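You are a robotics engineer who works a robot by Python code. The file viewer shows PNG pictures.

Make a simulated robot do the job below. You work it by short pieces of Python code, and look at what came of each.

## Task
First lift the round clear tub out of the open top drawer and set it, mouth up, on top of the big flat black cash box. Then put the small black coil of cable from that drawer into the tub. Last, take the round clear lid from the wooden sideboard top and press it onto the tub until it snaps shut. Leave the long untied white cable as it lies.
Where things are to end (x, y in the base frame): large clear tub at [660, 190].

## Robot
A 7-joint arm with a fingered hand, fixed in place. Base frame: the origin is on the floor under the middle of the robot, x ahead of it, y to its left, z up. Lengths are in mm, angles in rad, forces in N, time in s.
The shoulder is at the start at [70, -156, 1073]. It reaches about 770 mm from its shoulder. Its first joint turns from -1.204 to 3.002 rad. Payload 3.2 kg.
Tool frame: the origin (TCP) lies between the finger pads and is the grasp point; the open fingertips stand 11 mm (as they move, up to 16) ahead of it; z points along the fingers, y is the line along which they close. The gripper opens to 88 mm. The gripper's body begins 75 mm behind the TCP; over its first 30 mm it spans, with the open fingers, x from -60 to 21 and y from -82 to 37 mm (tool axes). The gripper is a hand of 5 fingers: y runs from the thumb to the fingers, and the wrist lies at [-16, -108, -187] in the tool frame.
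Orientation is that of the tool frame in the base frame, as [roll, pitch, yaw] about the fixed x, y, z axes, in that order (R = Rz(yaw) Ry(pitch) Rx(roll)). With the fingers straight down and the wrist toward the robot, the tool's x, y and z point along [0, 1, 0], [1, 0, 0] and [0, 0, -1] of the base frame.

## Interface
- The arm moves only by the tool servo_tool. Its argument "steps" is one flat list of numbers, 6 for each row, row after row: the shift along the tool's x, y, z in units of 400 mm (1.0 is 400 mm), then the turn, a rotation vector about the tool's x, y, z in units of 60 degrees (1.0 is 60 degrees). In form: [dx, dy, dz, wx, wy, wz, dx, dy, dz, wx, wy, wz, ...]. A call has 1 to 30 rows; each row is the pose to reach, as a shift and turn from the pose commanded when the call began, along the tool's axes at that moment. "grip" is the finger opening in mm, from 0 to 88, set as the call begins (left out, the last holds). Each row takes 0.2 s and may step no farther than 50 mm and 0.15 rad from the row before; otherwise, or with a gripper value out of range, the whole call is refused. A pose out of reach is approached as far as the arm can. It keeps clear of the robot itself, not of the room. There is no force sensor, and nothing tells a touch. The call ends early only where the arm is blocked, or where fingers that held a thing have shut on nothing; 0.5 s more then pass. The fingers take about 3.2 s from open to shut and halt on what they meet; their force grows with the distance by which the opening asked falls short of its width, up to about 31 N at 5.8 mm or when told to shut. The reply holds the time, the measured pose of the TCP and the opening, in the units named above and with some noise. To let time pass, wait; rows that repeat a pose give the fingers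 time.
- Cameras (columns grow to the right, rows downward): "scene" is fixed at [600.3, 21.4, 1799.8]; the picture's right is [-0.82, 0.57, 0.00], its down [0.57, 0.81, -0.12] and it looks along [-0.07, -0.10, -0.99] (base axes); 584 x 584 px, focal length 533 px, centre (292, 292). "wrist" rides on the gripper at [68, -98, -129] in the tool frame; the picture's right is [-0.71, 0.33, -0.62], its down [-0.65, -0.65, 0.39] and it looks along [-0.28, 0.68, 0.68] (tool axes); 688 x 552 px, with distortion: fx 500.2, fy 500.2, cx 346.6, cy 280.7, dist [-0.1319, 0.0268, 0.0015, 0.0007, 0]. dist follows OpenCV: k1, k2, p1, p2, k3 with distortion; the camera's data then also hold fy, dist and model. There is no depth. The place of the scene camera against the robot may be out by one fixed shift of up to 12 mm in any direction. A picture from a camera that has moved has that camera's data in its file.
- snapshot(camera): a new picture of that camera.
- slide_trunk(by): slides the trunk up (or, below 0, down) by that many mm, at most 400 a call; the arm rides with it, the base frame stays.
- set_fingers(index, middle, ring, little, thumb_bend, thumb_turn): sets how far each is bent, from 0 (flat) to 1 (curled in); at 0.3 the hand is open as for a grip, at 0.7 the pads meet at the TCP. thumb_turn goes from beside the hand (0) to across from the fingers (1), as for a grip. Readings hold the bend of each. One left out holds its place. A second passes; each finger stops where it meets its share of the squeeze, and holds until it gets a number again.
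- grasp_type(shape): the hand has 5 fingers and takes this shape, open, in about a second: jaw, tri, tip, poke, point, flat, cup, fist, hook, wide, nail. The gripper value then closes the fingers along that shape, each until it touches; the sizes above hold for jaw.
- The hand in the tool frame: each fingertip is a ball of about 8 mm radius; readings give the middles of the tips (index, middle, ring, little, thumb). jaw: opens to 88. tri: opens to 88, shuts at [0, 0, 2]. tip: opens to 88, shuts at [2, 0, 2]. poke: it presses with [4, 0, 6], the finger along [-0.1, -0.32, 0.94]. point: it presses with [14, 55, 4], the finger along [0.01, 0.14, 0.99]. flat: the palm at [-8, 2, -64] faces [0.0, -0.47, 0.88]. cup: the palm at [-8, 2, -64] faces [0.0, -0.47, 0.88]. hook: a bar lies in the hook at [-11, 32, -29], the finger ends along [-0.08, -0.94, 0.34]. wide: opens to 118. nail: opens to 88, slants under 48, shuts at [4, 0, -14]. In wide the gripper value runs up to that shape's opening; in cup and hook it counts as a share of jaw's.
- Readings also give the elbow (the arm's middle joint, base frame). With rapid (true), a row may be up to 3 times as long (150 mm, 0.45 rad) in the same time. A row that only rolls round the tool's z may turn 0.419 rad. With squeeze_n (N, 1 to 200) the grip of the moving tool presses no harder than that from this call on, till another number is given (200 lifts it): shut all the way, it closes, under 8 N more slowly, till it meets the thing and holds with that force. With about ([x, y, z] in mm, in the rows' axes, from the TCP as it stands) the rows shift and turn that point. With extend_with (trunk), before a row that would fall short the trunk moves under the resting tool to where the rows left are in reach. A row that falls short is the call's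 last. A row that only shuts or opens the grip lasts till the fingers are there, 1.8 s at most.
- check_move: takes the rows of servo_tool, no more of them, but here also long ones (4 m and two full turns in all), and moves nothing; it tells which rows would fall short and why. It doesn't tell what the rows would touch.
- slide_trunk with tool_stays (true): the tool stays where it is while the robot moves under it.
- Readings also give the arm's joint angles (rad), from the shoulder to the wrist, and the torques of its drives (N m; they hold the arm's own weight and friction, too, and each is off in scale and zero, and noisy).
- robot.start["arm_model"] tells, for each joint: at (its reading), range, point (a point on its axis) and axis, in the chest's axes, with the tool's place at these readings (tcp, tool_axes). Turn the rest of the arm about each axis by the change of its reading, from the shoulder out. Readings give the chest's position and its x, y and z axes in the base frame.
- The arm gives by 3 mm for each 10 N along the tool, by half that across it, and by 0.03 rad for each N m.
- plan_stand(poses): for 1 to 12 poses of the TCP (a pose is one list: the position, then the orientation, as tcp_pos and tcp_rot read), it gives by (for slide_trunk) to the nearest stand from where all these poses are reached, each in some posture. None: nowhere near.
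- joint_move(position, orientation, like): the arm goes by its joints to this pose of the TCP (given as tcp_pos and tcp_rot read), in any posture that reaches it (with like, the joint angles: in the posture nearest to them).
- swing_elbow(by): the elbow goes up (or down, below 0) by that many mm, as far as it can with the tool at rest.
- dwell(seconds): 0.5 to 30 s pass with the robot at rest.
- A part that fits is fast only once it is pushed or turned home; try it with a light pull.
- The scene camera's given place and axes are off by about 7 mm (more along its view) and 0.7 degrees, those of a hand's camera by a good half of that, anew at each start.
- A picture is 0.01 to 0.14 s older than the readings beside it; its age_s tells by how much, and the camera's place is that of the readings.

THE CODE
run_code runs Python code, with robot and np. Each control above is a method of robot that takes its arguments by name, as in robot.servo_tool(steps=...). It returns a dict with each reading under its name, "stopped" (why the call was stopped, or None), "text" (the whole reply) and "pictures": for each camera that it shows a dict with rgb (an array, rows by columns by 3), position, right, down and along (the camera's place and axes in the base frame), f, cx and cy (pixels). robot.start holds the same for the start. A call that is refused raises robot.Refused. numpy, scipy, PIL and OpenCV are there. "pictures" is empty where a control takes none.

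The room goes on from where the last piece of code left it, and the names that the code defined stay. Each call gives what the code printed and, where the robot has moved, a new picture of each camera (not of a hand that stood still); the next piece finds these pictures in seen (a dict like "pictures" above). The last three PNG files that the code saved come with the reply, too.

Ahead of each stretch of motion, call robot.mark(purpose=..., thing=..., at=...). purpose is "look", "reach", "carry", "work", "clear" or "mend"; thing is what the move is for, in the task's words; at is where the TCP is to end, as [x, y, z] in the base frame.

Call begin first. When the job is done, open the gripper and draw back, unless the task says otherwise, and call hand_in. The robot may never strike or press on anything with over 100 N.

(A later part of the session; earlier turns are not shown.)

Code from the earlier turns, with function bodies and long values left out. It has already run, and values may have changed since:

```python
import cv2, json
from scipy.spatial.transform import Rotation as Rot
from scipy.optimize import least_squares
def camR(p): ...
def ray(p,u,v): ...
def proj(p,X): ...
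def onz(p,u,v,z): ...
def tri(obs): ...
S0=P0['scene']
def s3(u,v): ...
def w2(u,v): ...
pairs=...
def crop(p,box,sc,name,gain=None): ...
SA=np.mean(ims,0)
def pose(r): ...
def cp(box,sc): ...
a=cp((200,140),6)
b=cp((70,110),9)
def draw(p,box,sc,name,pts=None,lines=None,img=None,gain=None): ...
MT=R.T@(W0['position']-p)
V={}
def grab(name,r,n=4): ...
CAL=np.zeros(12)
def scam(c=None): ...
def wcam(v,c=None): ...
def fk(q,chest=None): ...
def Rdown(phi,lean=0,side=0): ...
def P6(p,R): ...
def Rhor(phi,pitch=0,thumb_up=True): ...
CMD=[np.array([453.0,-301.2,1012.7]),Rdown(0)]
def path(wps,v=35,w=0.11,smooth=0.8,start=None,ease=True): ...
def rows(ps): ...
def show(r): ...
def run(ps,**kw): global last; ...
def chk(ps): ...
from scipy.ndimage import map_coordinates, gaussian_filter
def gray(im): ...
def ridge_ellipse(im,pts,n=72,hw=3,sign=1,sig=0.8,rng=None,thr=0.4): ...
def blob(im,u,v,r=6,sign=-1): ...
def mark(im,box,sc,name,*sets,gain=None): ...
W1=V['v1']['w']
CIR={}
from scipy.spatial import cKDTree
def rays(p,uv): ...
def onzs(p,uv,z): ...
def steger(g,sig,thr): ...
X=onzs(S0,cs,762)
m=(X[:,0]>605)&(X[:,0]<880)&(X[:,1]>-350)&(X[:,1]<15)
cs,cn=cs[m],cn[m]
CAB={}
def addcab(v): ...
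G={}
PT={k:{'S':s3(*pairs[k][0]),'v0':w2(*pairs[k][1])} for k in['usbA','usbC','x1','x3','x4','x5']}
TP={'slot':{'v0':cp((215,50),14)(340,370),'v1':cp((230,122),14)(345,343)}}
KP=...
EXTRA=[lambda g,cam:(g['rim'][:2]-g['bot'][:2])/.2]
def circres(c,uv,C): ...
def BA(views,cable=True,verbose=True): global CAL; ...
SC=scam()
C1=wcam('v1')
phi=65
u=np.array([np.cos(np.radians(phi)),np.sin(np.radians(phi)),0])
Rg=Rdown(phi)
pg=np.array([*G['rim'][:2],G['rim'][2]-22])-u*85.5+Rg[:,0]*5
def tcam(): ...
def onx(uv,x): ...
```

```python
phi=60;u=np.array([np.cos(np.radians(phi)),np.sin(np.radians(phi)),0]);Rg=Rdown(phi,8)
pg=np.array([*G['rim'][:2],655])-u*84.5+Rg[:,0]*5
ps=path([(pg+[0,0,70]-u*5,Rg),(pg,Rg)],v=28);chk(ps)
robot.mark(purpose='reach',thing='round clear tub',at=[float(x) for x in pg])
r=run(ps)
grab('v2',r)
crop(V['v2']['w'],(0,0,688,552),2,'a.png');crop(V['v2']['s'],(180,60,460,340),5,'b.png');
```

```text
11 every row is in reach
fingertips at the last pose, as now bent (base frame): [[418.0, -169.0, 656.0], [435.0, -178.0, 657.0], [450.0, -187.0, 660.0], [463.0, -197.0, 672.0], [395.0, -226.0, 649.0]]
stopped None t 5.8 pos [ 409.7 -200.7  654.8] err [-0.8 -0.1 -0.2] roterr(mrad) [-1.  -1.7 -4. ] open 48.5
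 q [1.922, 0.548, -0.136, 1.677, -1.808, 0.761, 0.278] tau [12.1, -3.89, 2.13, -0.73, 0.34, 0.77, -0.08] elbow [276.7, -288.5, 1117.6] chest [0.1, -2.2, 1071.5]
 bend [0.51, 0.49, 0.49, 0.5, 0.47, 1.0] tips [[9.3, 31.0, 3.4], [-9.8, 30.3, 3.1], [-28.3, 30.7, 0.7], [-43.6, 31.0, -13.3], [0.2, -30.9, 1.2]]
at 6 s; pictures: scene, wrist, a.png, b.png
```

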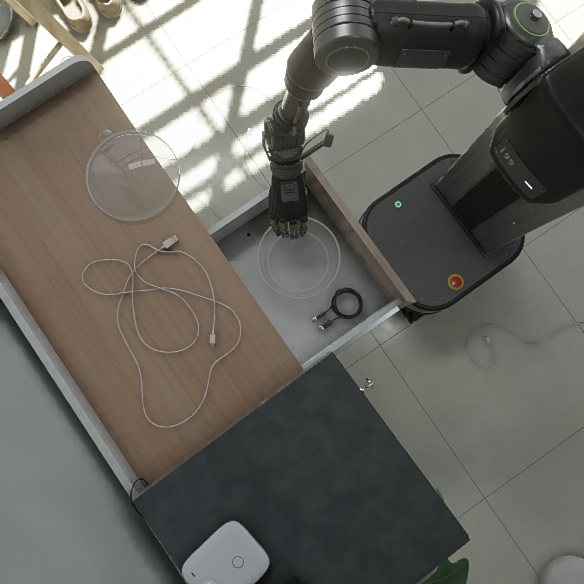

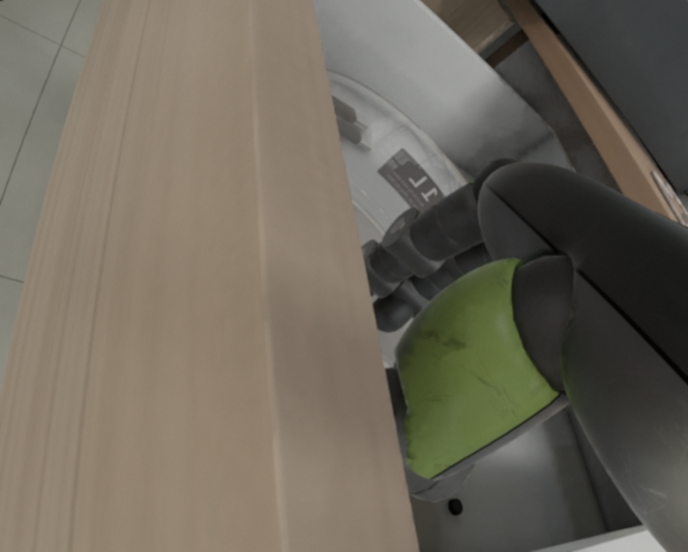

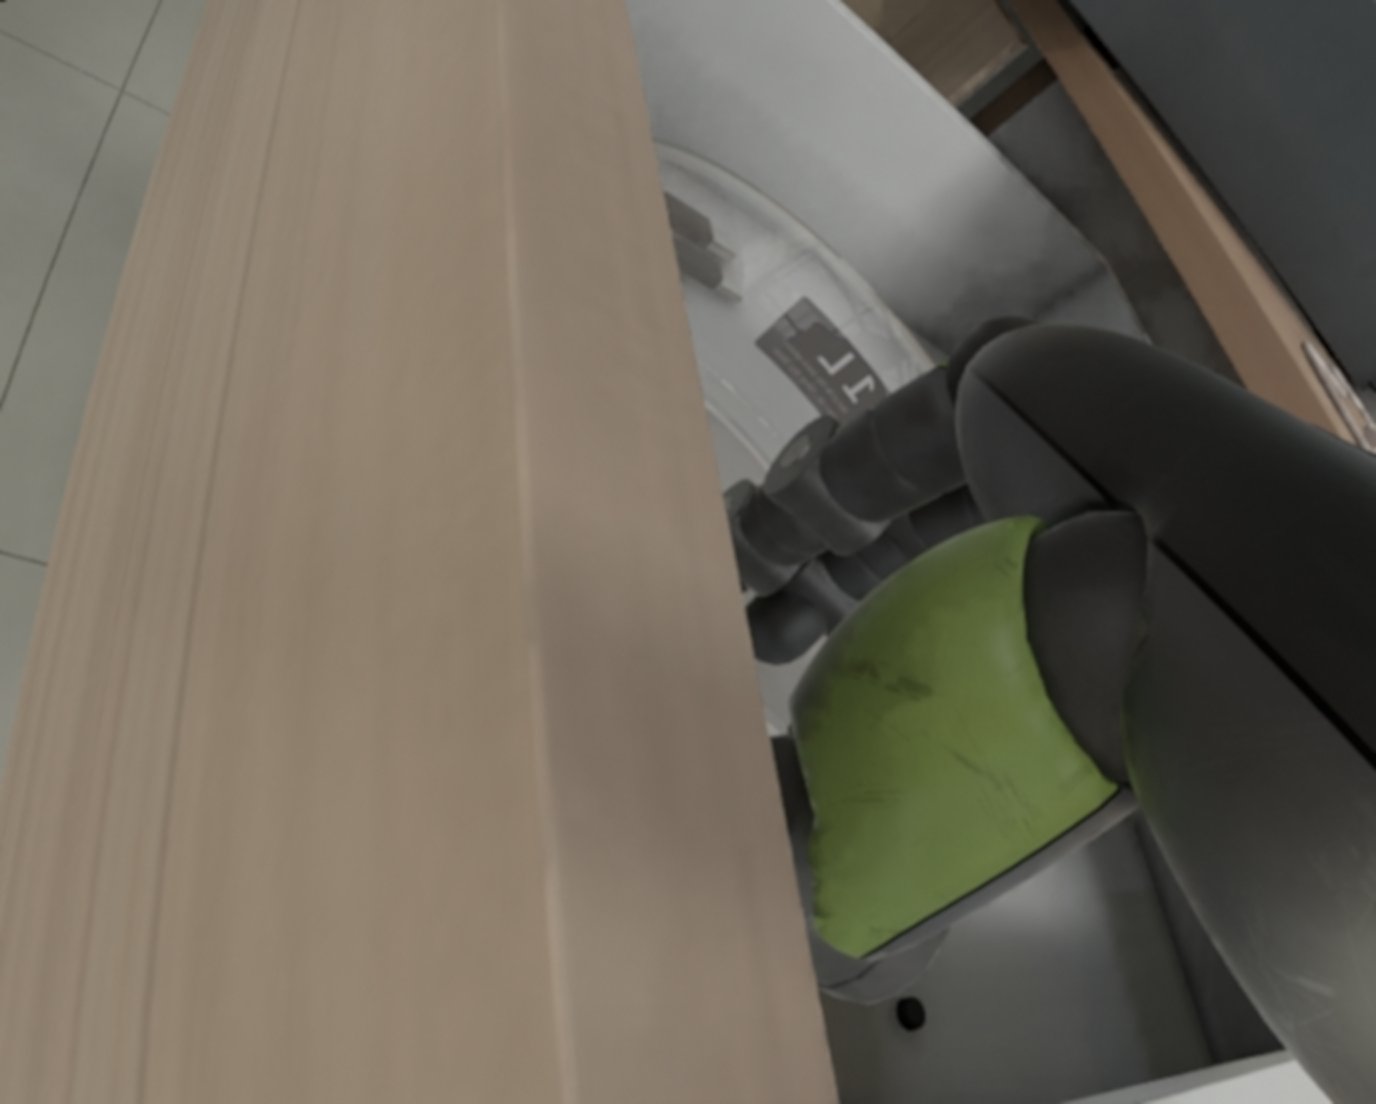

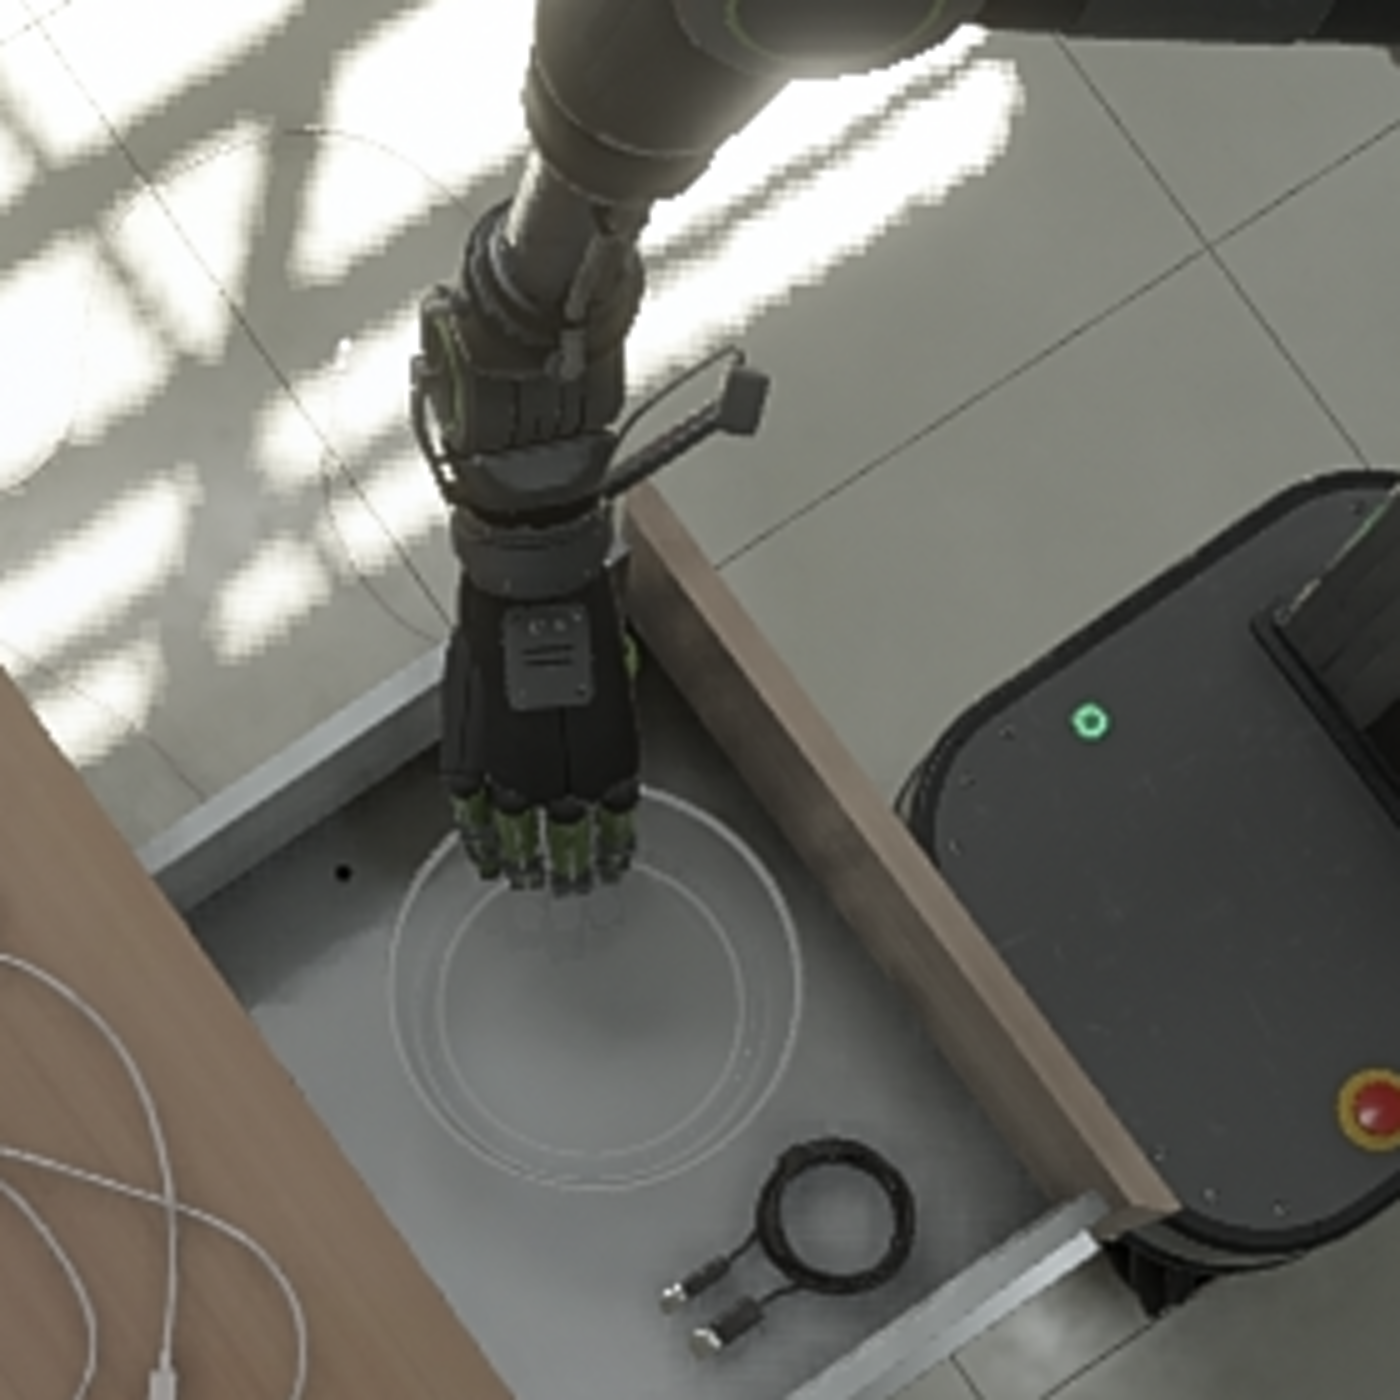

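```python
W2=V['v2']['w']
print('pred dot',proj(wcam('v2'),G['dot']),blob(W2,455,507,12))
PT['dot']['v2']=blob(W2,455,507,12)
PT['lab1']={'v1':cp((0,100),4)(671,400),'v2':w2(803,295)}
PT['lab2']={'v1':cp((0,100),4)(629,459),'v2':w2(754,343)}
TP['slot']['v2']=cp((180,60),5)(547,655)
print(proj(scam(),V['v2']['p']+V['v2']['R']@G['slot']),TP['slot']['v2'])
CIR['rim']['v2']=np.array([w2(*x) for x in[(665,149),(720,175),(780,215),(840,267),(890,322)]])
VS=['v0','v1','v2'];BA(VS)
for z in(725,735,745):
    print(z,onz(wcam('v2'),*w2(520,400),z),onz(wcam('v2'),*w2(705,400),z),onz(scam(),*a(1295,970),z),onz(scam(),*a(1250,965),z))
for z in(680,690,700):
    print(z,onz(wcam('v2'),*w2(1200,1075),z),onz(wcam('v1'),*w2(570,915),z),onz(scam(),*a(65,570),z),onz(wcam('v2'),*w2(960,112),z),onz(wcam('v1'),*w2(420,120),z))
def circ(C,n=120):
    t=np.linspace(0,2*np.pi,n,endpoint=False);return np.c_[C[0]+C[3]*np.cos(t),C[1]+C[3]*np.sin(t),np.full(n,C[2])]
draw(wcam('v2'),(290,40,520,300),5,'a.png',None,[circ(G['rim']),circ(G['bot'])],img=W2)
```

```text
pred dot [[455.4 506.6]] (np.float64(454.4124549776855), np.float64(506.6491891864136))
[[289.8 191. ]] (289.0, 190.6)
usbA [ 663.  -288.5  761.4] +- [1.7 1.5 2.7]
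usbC [700.4 -82.5 757.2] +- [1.9 1.5 2.3]
x1 [ 656.6 -142.5  753.1] +- [1.8 1.4 2.5]
x3 [ 683.3 -286.   762.3] +- [1.9 1.6 3.2]
x4 [ 778.1 -250.2  754.3] +- [2.  1.8 3. ]
x5 [ 793.4 -258.1  754.9] +- [2.  1.8 2.7]
dot [ 514.2 -243.9  614.4] +- [1.1 0.8 1.4]
boxc [963.1  78.1 848.9] +- [2.8 2.5 2.3]
plugA [487.4  24.6 618.6] +- [1.8 1.6 2.5]
coil [423.9  12.5 618.1] +- [2.7 3.4 6.3]
rim [ 457.6 -129.3  669.5   88.3] +- [1.1 0.8 1.3 0.3]
bot [ 457.6 -129.4  614.4   68.2] +- [1.1 0.9 1.5 0.2]
slot [ -14.3  -16.8 -113. ] +- [0.9 1.1 3.2]
zc [755.5] +- [1.3]
cal [-4.6 -4.3  6.8 19.5  2.1 -6.8 -4.7  0.3  4.   0.9 -4.5 -1.6] +- [3.  3.1 2.9 2.7 2.3 4.2 0.8 0.9 1.  1.9 1.8 4. ]
dv0 [-0.2 -0.2  0.2  0.3  1.4 -0.7] +- [0.5 0.5 0.5 1.7 1.8 1.6]
dv1 [ 0.2  0.3 -0.3 -0.5 -1.9  1. ] +- [0.4 0.4 0.4 1.5 1.9 1.6]
dv2 [ 0.  -0.   0.1  0.9  0.3  0.2] +- [0.5 0.4 0.5 2.  2.  1.9]
lab1 [488.5 -49.  655.8] +- [1.9 2.  1.8]
lab2 [487.1 -52.6 635. ] +- [2. 2. 2.]
{'cal': (12, 1.05), 'dv0': (6, 0.42), 'dv1': (6, 0.58), 'dv2': (6, 0.21), 'usbA': (4, 0.47), 'usbC': (4, 0.1), 'x1': (4, 0.78), 'x3': (4, 1.48), 'x4': (4, 1.15), 'x5': (4, 0.5), 'dot': (8, 0.26), 'boxc': (4, 0.52), 'plugA': (4, 0.16), 'coil': (4, 0.08), 'lab1': (4, 0.12), 'lab2': (4, 0.2), 'slot': (6, 0.42), 'KP': (12, 0.51), 'rimS': (72, 0.18), 'rimv1': (69, 0.4), 'rimv0': (5, 1.07), 'rimv2': (5, 0.18), 'botS': (72, 0.17), 'botv1': (72, 0.16), 'cabv0': (1551, 0.19), 'cabv1': (374, 0.2), 'ex0': (2, 0.44)}
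725 [ 329.5 -219.6  725. ] [ 349.2 -210.2  725. ] [322.   91.4 725. ] [333.5  81.2 725. ]
735 [ 322.  -230.7  735. ] [ 337.1 -223.5  735. ] [324.5  90.8 735. ] [335.9  80.6 735. ]
745 [ 314.5 -241.8  745. ] [ 324.9 -236.8  745. ] [327.   90.1 745. ] [338.4  80.  745. ]
680 [ 513.9 -270.3  680. ] [ 551.  -270.4  680. ] [ 585.7 -275.3  680. ] [661.3 180.8 680. ] [530.5 109.1 680. ]
690 [ 489.2 -269.9  690. ] [ 544.4 -270.8  690. ] [ 585.8 -272.7  690. ] [619.7 129.6 690. ] [524.6  97.  690. ]
700 [ 464.4 -269.5  700. ] [ 537.9 -271.2  700. ] [ 585.9 -270.1  700. ] [578.   78.3 700. ] [518.7  84.9 700. ]
at 6 s; pictures: a.png
```

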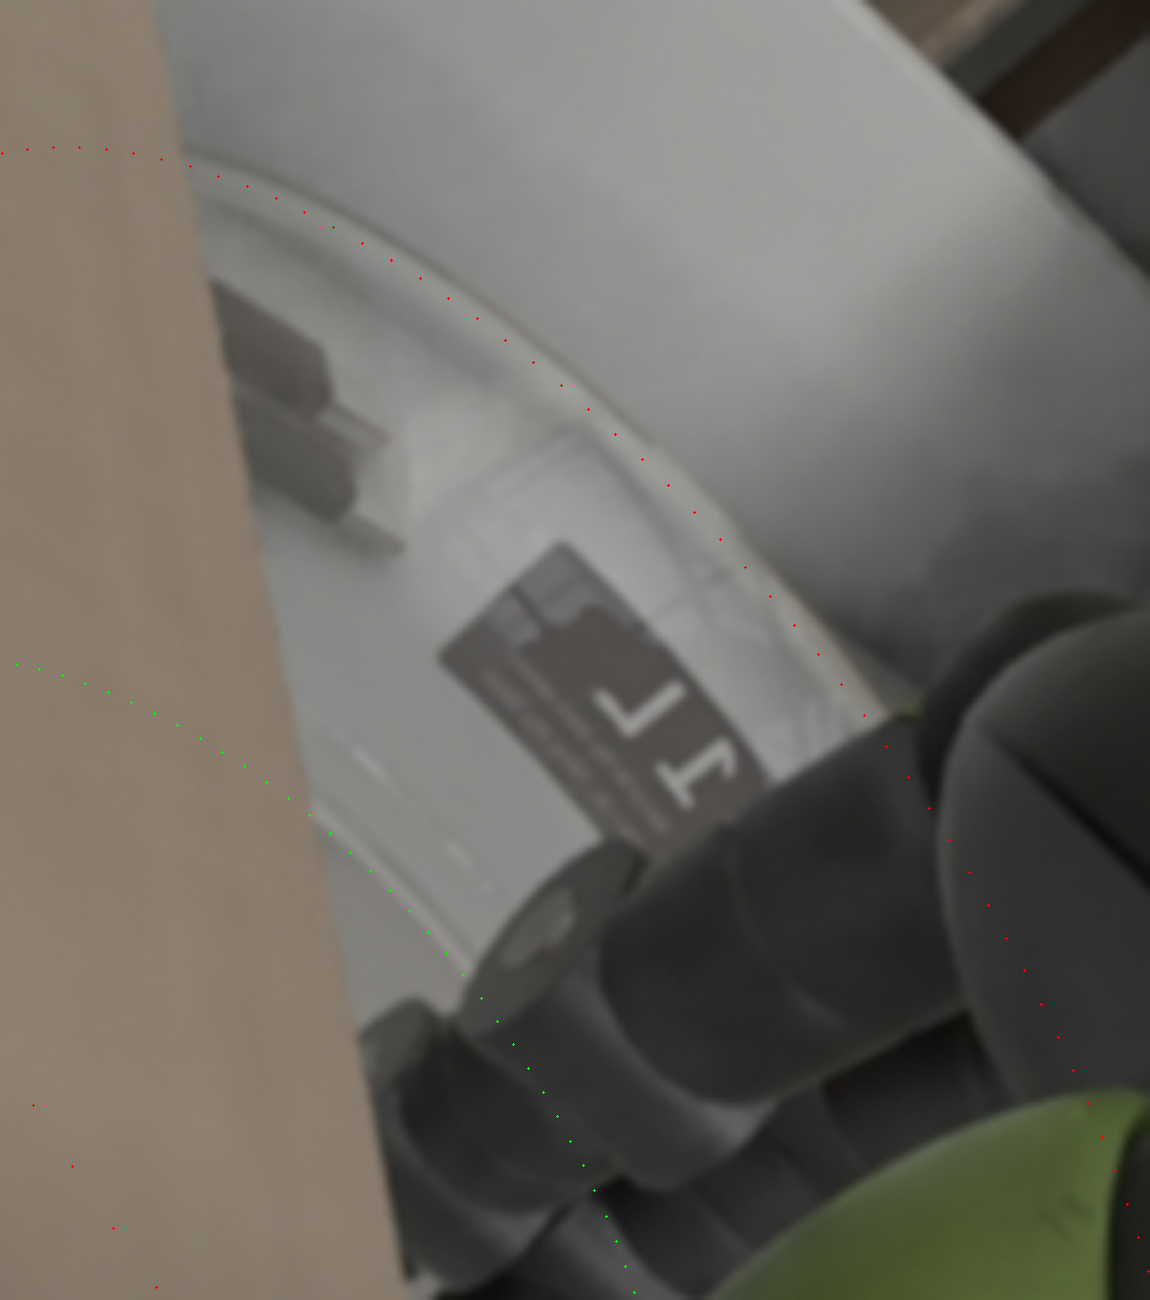

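```python
pg2=pg+[0,0,-4]
r=run([(pg+[0,0,-2],Rg),(pg2,Rg)]+[(pg2,Rg)]*2,grip=0)
grab('v3',r)
crop(V['v3']['s'],(220,160,400,340),7,'b.png');
```

```text
stopped None t 7.1 pos [ 410.8 -199.4  651.4] err [0.3 1.2 0.4] roterr(mrad) [-1.  -1.7 -4. ] open 31.8
 q [1.901, 0.546, -0.129, 1.662, -1.806, 0.763, 0.278] tau [12.12, -2.95, 2.39, -0.95, 0.28, 0.85, -0.06] elbow [277.3, -288.1, 1112.1] chest [0.1, -2.2, 1071.5]
 bend [0.47, 0.63, 0.63, 0.59, 0.56, 1.0] tips [[9.5, 32.5, 3.1], [-10.4, 15.7, 3.7], [-27.9, 16.1, 1.0], [-44.5, 23.0, -11.2], [-0.4, -21.3, 2.4]]
at 8 s; pictures: scene, wrist, b.png
```

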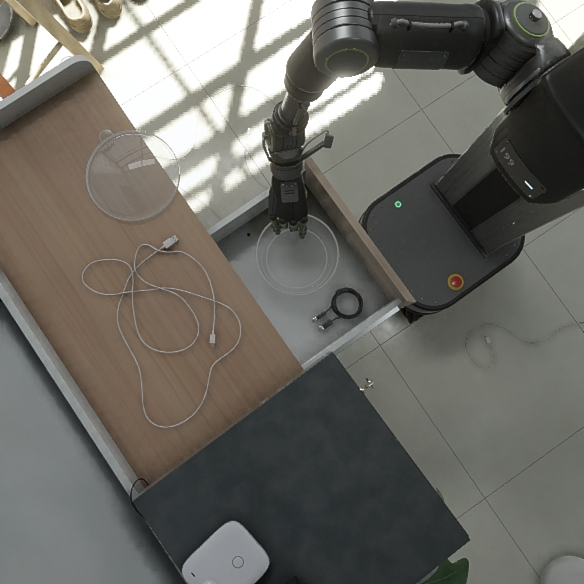

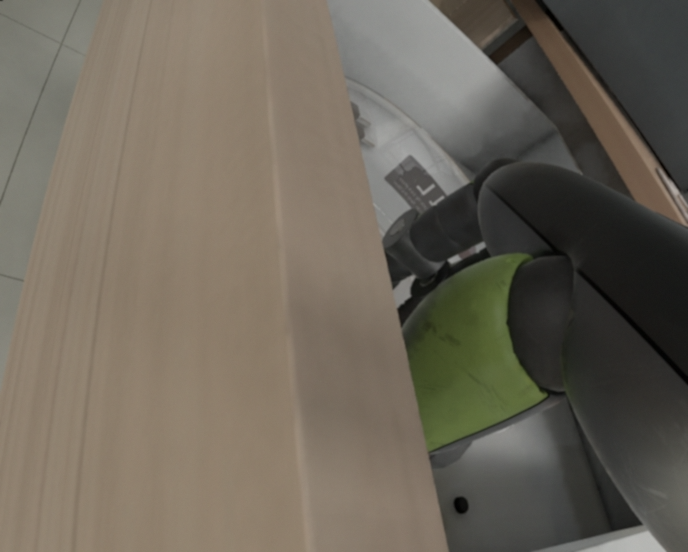

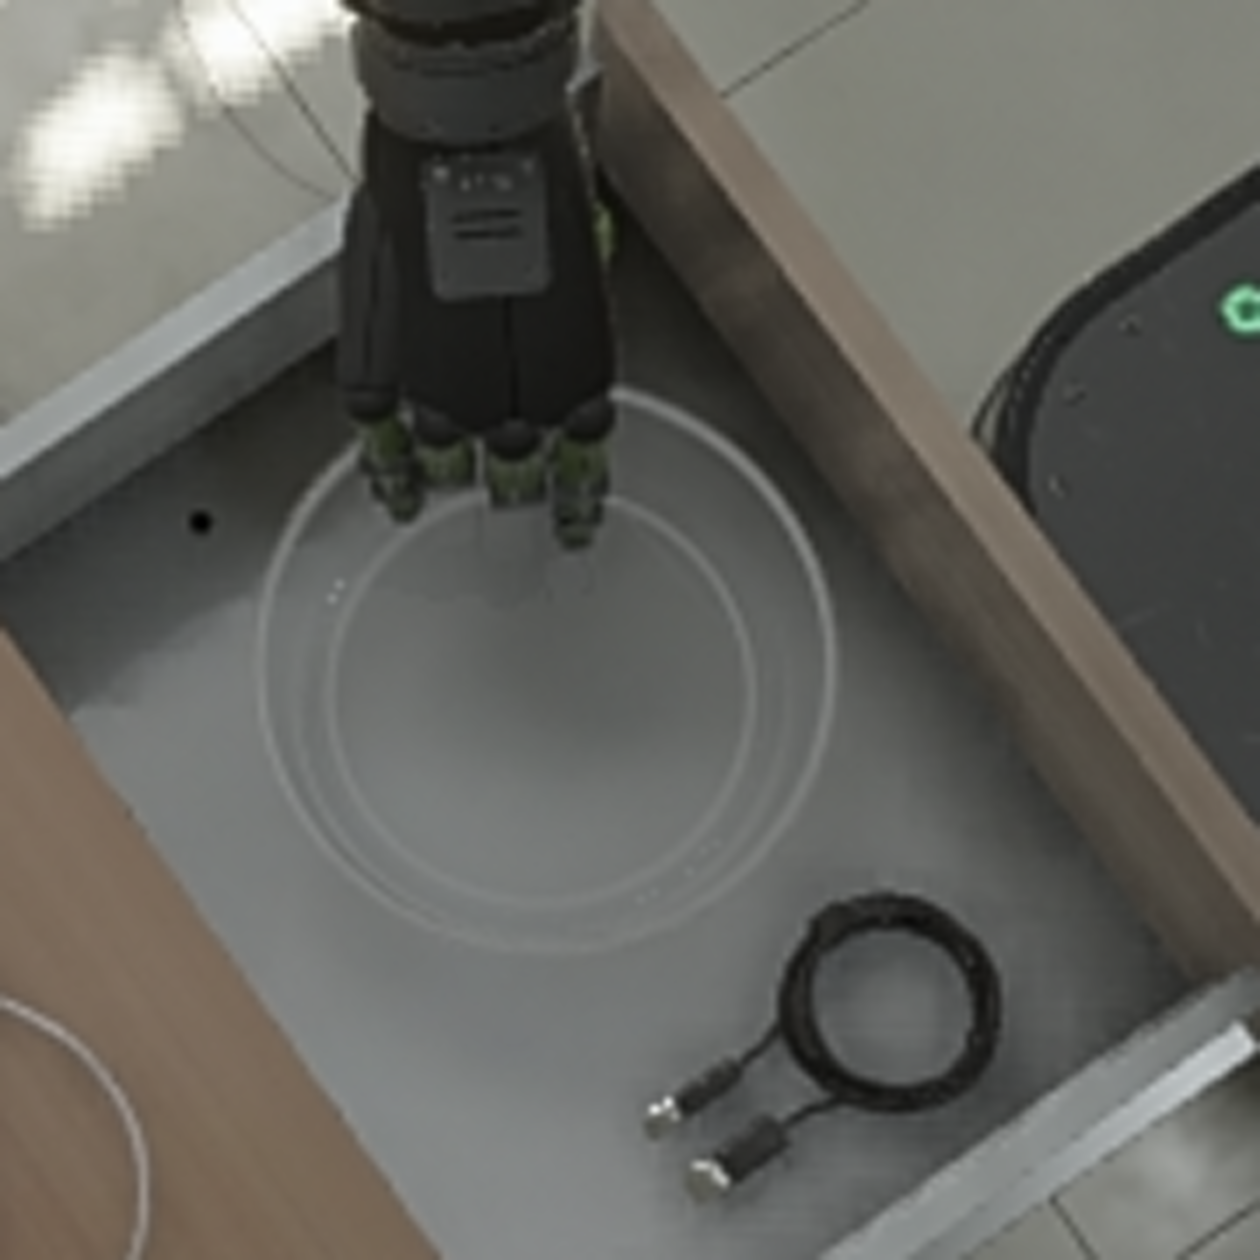

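```python
import re
def tipsnow():
    c=robot.check_move(steps=[0.]*6)
    k=[k for k in c if 'fingertips' in k][0]
    return (np.array(c[k])-CMD[0])@CMD[1]
print(tipsnow())
grab('v3',r)
crop(V['v3']['w'],(330,60,688,552),3,'a.png',.5);
```

```text
[[  9.5  33.3   2.7]
 [-10.1   4.9   3.7]
 [-27.1   5.9   0.8]
 [-43.4  27.7 -12.3]
 [  0.3 -14.9   1.9]]
at 8 s; pictures: scene, wrist, a.png
```

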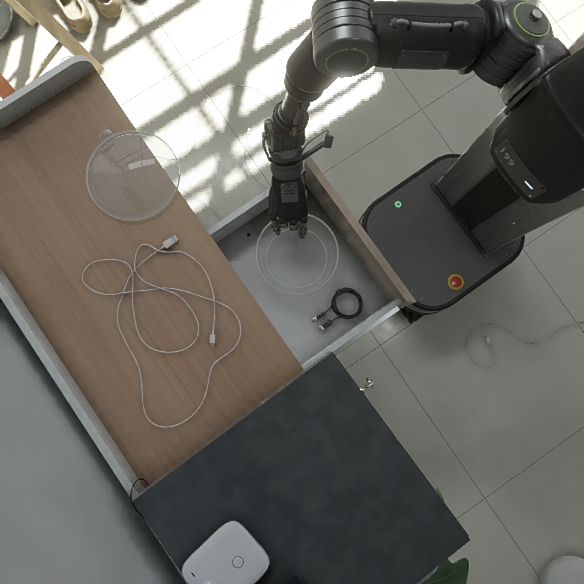

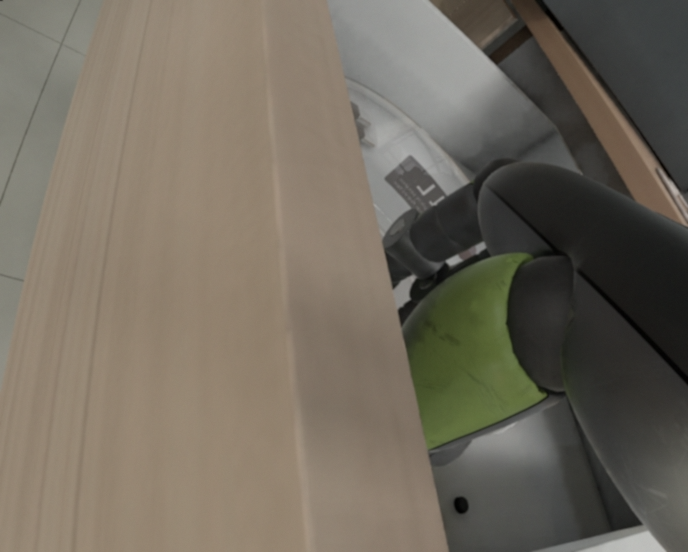

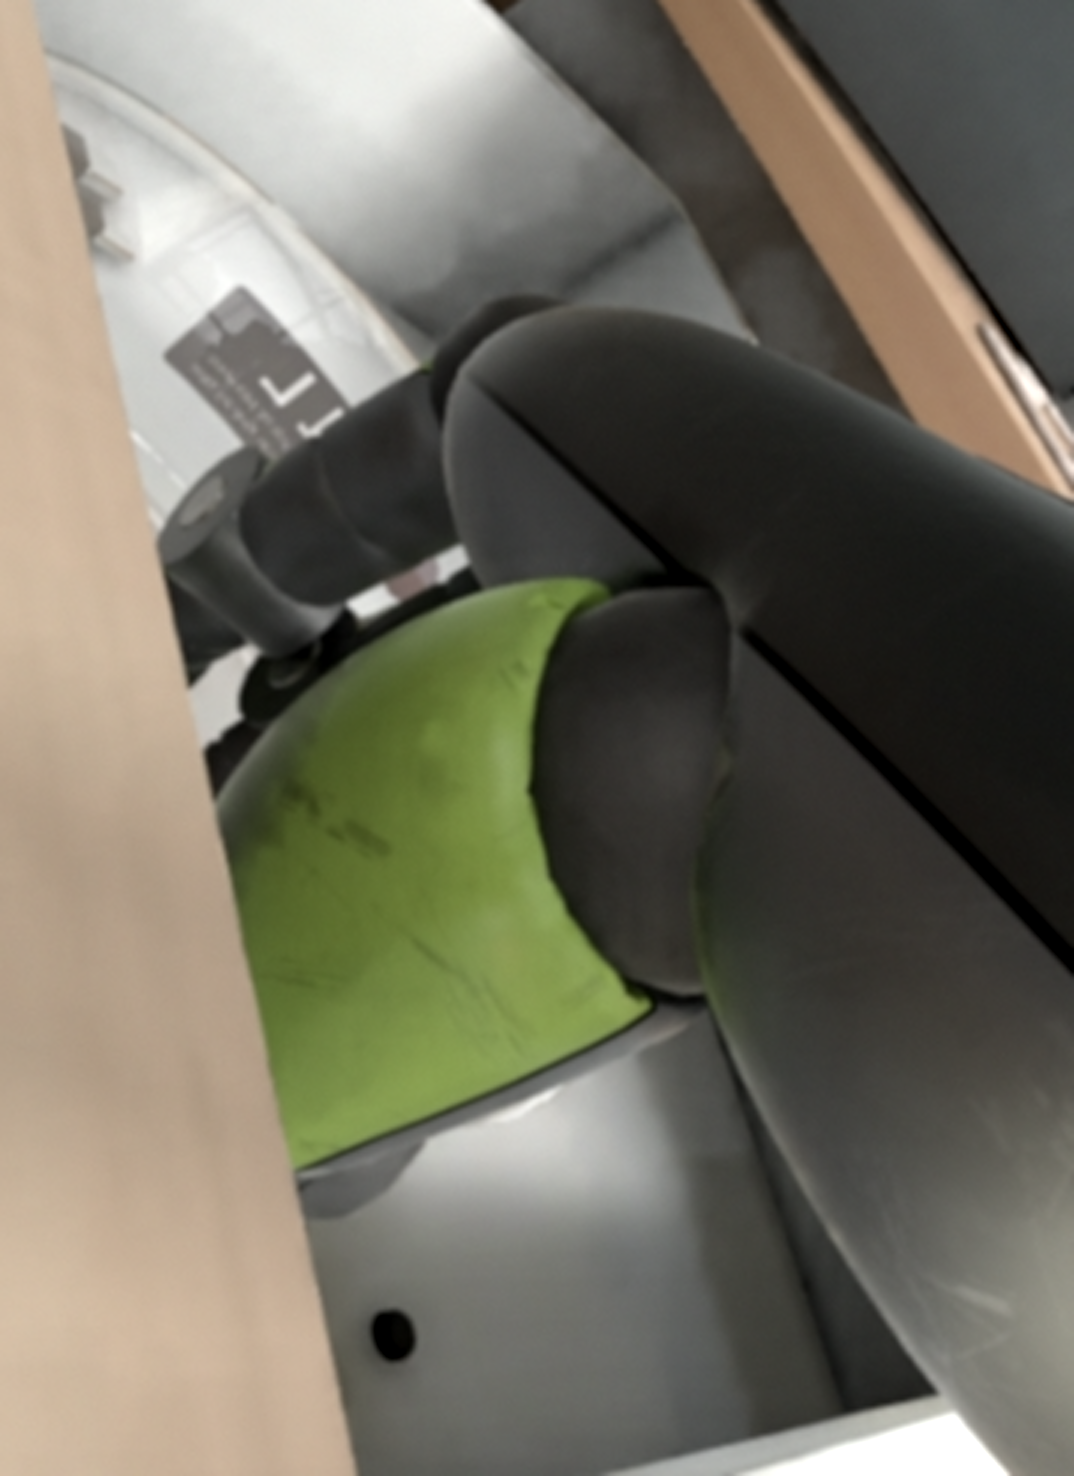

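```python
r=robot.set_fingers(index=0.76);show(r);print(r['text'])
```

```text
stopped None t 9.1 pos [ 410.8 -199.5  651.4] err [0.3 1.1 0.4] roterr(mrad) [-1.  -1.7 -4. ] open 4.9
 q [1.902, 0.548, -0.129, 1.662, -1.805, 0.763, 0.278] tau [11.62, -2.63, 2.4, -0.97, 0.29, 0.85, -0.07] elbow [277.3, -288.1, 1112.1] chest [0.1, -2.2, 1071.4]
 bend [0.74, 0.71, 0.7, 0.53, 0.64, 1.0] tips [[8.1, 0.8, -1.9], [-10.3, 4.2, 3.9], [-28.3, 4.2, 0.5], [-43.9, 26.8, -12.0], [0.4, -16.8, 2.6]]
clock: 9.1
tcp_pos: [410.8, -199.5, 651.4]
tcp_rot: [3.002, 0.002, 2.614]
opening: 4.9
shape: fingers
bend: [0.74, 0.71, 0.7, 0.53, 0.64, 1.0]
fingertips: [[8.1, 0.8, -1.9], [-10.3, 4.2, 3.9], [-28.3, 4.2, 0.5], [-43.9, 26.8, -12.0], [0.4, -16.8, 2.6]]
joint angles: [1.902, 0.548, -0.129, 1.662, -1.805, 0.763, 0.278]
joint torques: [11.62, -2.63, 2.4, -0.97, 0.29, 0.85, -0.07]
elbow: [277.3, -288.1, 1112.1]
trunk travel left (down, up): [-698.0, 142.0]
chest position: [0.1, -2.2, 1071.4]
chest axes: [[1.0, 0.0, -0.0007], [0.0, 1.0, 0.0015], [0.0007, -0.0015, 1.0]]
at 9 s; pictures: scene, wrist
```

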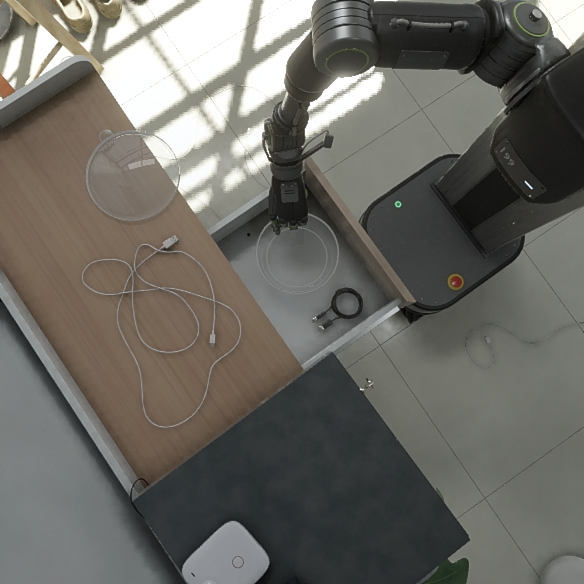

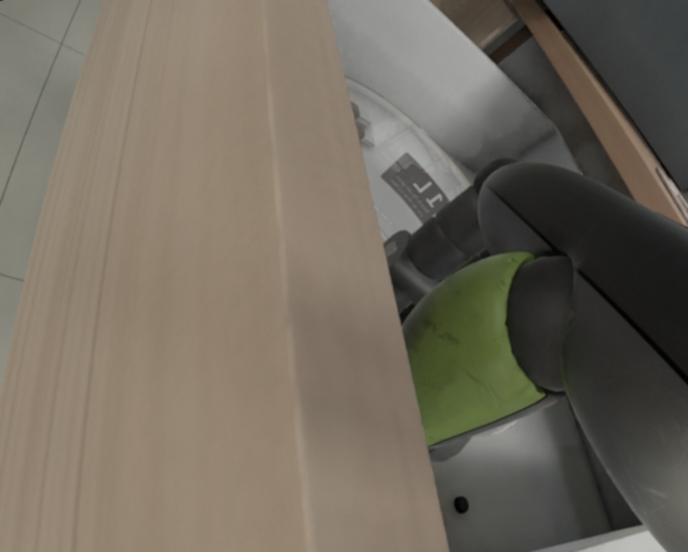

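```python
robot.mark(purpose='carry',thing='round clear tub',at=[592,146,887])
ps=path([(pg2+[0,0,30],Rg)],v=15)[:2]
ps+=path([(pg2+[5,10,185],Rg)],v=28,start=ps[-1])[1:]
r=run(ps)
grab('v4',r)
crop(V['v4']['w'],(0,0,688,552),2,'a.png');crop(V['v4']['s'],(200,110,420,330),6,'b.png');
```

```text
stopped None t 11.6 pos [ 416.7 -189.9  836.9] err [1.2 0.7 0.9] roterr(mrad) [-2.8 -0.7 -4. ] open 5.3
 q [2.594, 0.271, -0.412, 2.047, -1.983, 0.876, 0.654] tau [9.86, -4.77, 2.01, -2.67, 0.45, 0.71, -0.03] elbow [212.3, -232.4, 1261.9] chest [-0.0, -2.1, 1072.0]
 bend [0.76, 0.71, 0.7, 0.53, 0.63, 1.0] tips [[8.4, -3.3, -5.4], [-10.3, 4.2, 3.9], [-28.2, 5.2, 0.5], [-43.9, 26.8, -12.0], [-0.6, -18.0, 4.1]]
at 12 s; pictures: scene, wrist, a.png, b.png
```

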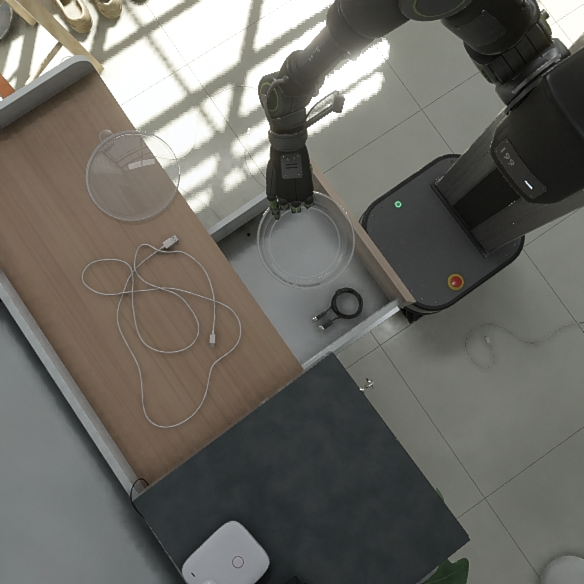

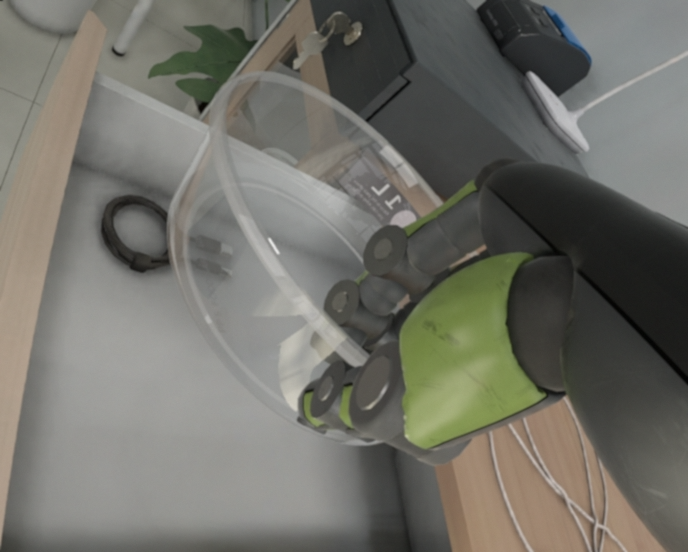

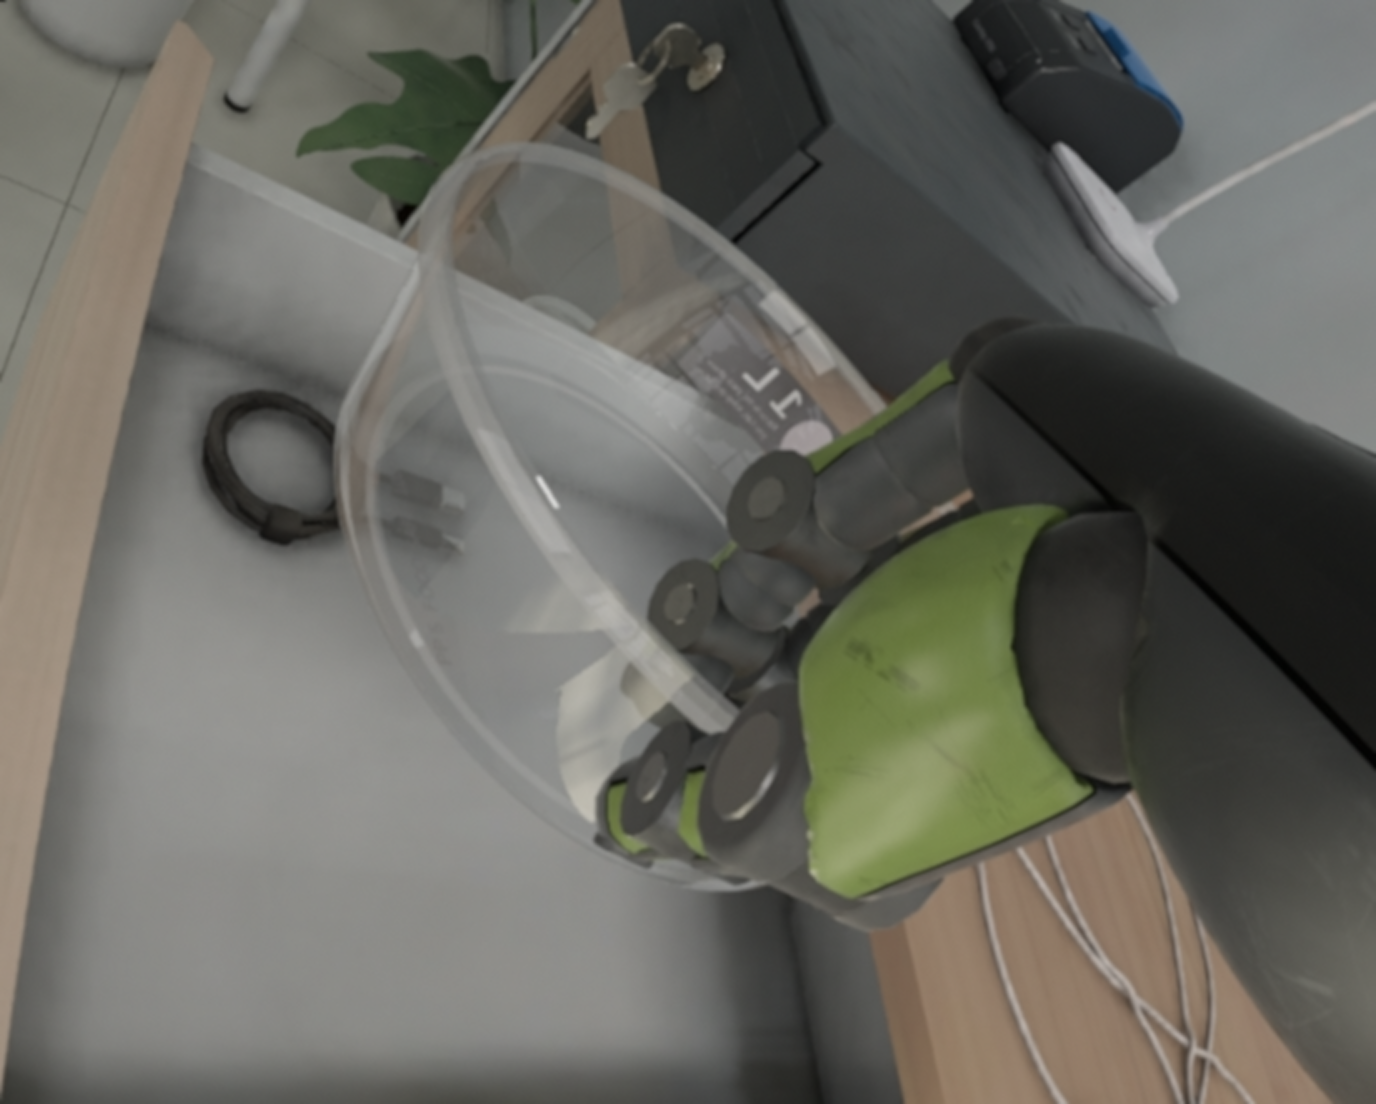

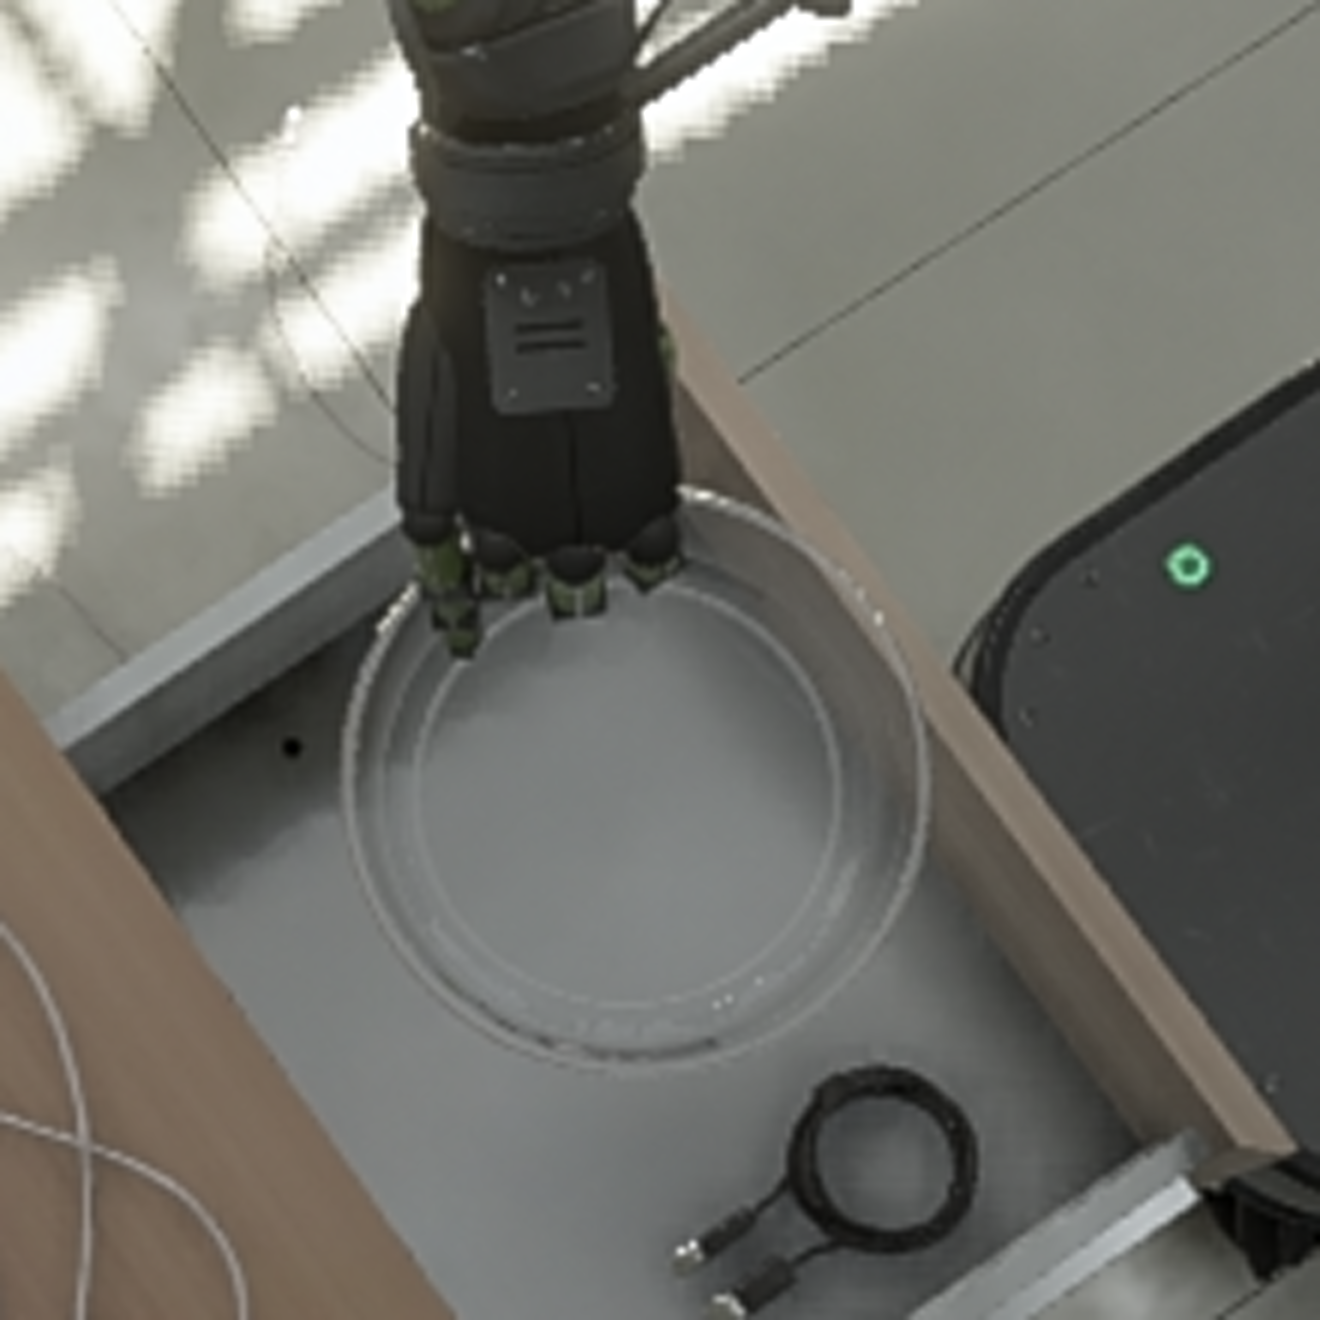

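```python
W4=V['v4']['w'];S4=V['v4']['s'];c4=cp((200,110),6)
TP['slot']['v4']=c4(550,337)
PT['boxf']={'S':s3(997,1055),'v4':w2(832,122)}
PT['drf']={'S':a(1297,970),'v4':w2(181,18)}
PT['strap']={'S':cp((240,200),9)(888,830),'v4':w2(283,524)}
addcab('v4');VS.append('v4');BA(VS,verbose=False)
for k in['boxf','boxc','drf','strap','dot','zc','rim','bot','cal']:print(k,G[k])
def frame(ab): return Rot.from_rotvec([ab[0],ab[1],0]).as_matrix()
def ring(x,h,r,t): return x[:3]+np.c_[r*np.cos(t),r*np.sin(t),np.full(len(t),h)]@frame(x[3:5]).T
TT=np.linspace(0,2*np.pi,720,endpoint=False)
def ringres(c,uv,x,h,r):
    Pp=proj(c,ring(x,h,r,TT));i=cKDTree(Pp).query(uv)[1];tg=Pp[(i+1)%720]-Pp[i-1];tg/=np.linalg.norm(tg,axis=1)[:,None];e=uv-Pp[i]
    return e[:,0]*tg[:,1]-e[:,1]*tg[:,0]
def fitring(obs,x0):
    f=lambda x:np.concatenate([ringres(c,np.array(uv),x,h,r)/sg for c,uv,h,r,sg in obs])
    so=least_squares(f,x0,loss='soft_l1',x_scale=[1,1,1,.01,.01]);sd=np.sqrt(np.diag(np.linalg.inv(so.jac.T@so.jac)))
    print('centre',so.x[:3],'tilt deg',np.degrees(so.x[3:]),'sd',sd[:3],np.degrees(sd[3:]),'rms',np.sqrt(np.mean(so.fun**2)));return so.x
RR,RB,HH=G['rim'][3],G['bot'][3],G['rim'][2]-G['bot'][2]
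rS=ridge_ellipse(S4,[c4(*x) for x in[(346,780),(928,780),(635,1070),(845,578),(430,985),(842,985),(385,630),(720,500)]],hw=1.5,sig=.5,rng=lambda u,v:not(266<u<315 and v<220))
bS=ridge_ellipse(S4,[c4(*x) for x in[(418,795),(838,795),(628,1006),(778,645),(480,945),(778,945),(480,645),(640,585)]],hw=1.5,sig=.5,rng=lambda u,v:not(266<u<315 and v<222))
rW=[w2(*x) for x in[(520,152),(580,163),(650,198),(720,248),(800,322),(870,402),(470,165),(436,230),(443,330),(487,445),(547,530),(620,628),(700,705)]]
bW=[w2(*x) for x in[(500,368),(560,384),(640,430),(700,487),(420,387),(378,440),(372,520),(415,635),(480,722),(540,777)]]
xt=fitring([(scam(),rS,0,RR,1),(scam(),bS,-HH,RB,1),(wcam('v4'),rW,0,RR,2),(wcam('v4'),bW,-HH,RB,2)],np.r_[462,-125,855,0,0])
T=TT[::6]
draw(wcam('v4'),(140,40,500,480),3,'a.png',None,[ring(xt,0,RR,T),ring(xt,-HH,RB,T)],img=W4)
print('key',tri([(scam(),*s3(1085,1167)),(wcam('v4'),*w2(706,66))]),[onzs(wcam('v4'),w2(665,28),z) for z in(815,825,835)])
```

```text
boxf [529.4  69.2 847.7]
boxc [963.5  79.1 847.2]
drf [323.8  91.2 735.2]
strap [424.  -18.1 620.8]
dot [ 513.9 -244.   614. ]
zc [754.2]
rim [ 457.3 -129.2  668.7   88.3]
bot [ 457.2 -129.3  613.4   68.3]
cal [-3.3 -3.6  6.9 19.2  3.6 -5.6 -5.2  0.6  4.   2.5 -3.1 -2.6]
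centre [ 449.2 -124.8  844.2] tilt deg [-6.1  2.7] sd [0.2 0.3 0.5] [0.3 0.3] rms 0.47312298771530253
key (array([522. , 159. , 804.2]), [np.float64(0.3915961149920627), np.float64(0.39159611499210367)]) [array([[484.2, 134.6, 815. ]]), array([[470.6, 105.2, 825. ]]), array([[457.1,  75.8, 835. ]])]
at 12 s; pictures: a.png
```

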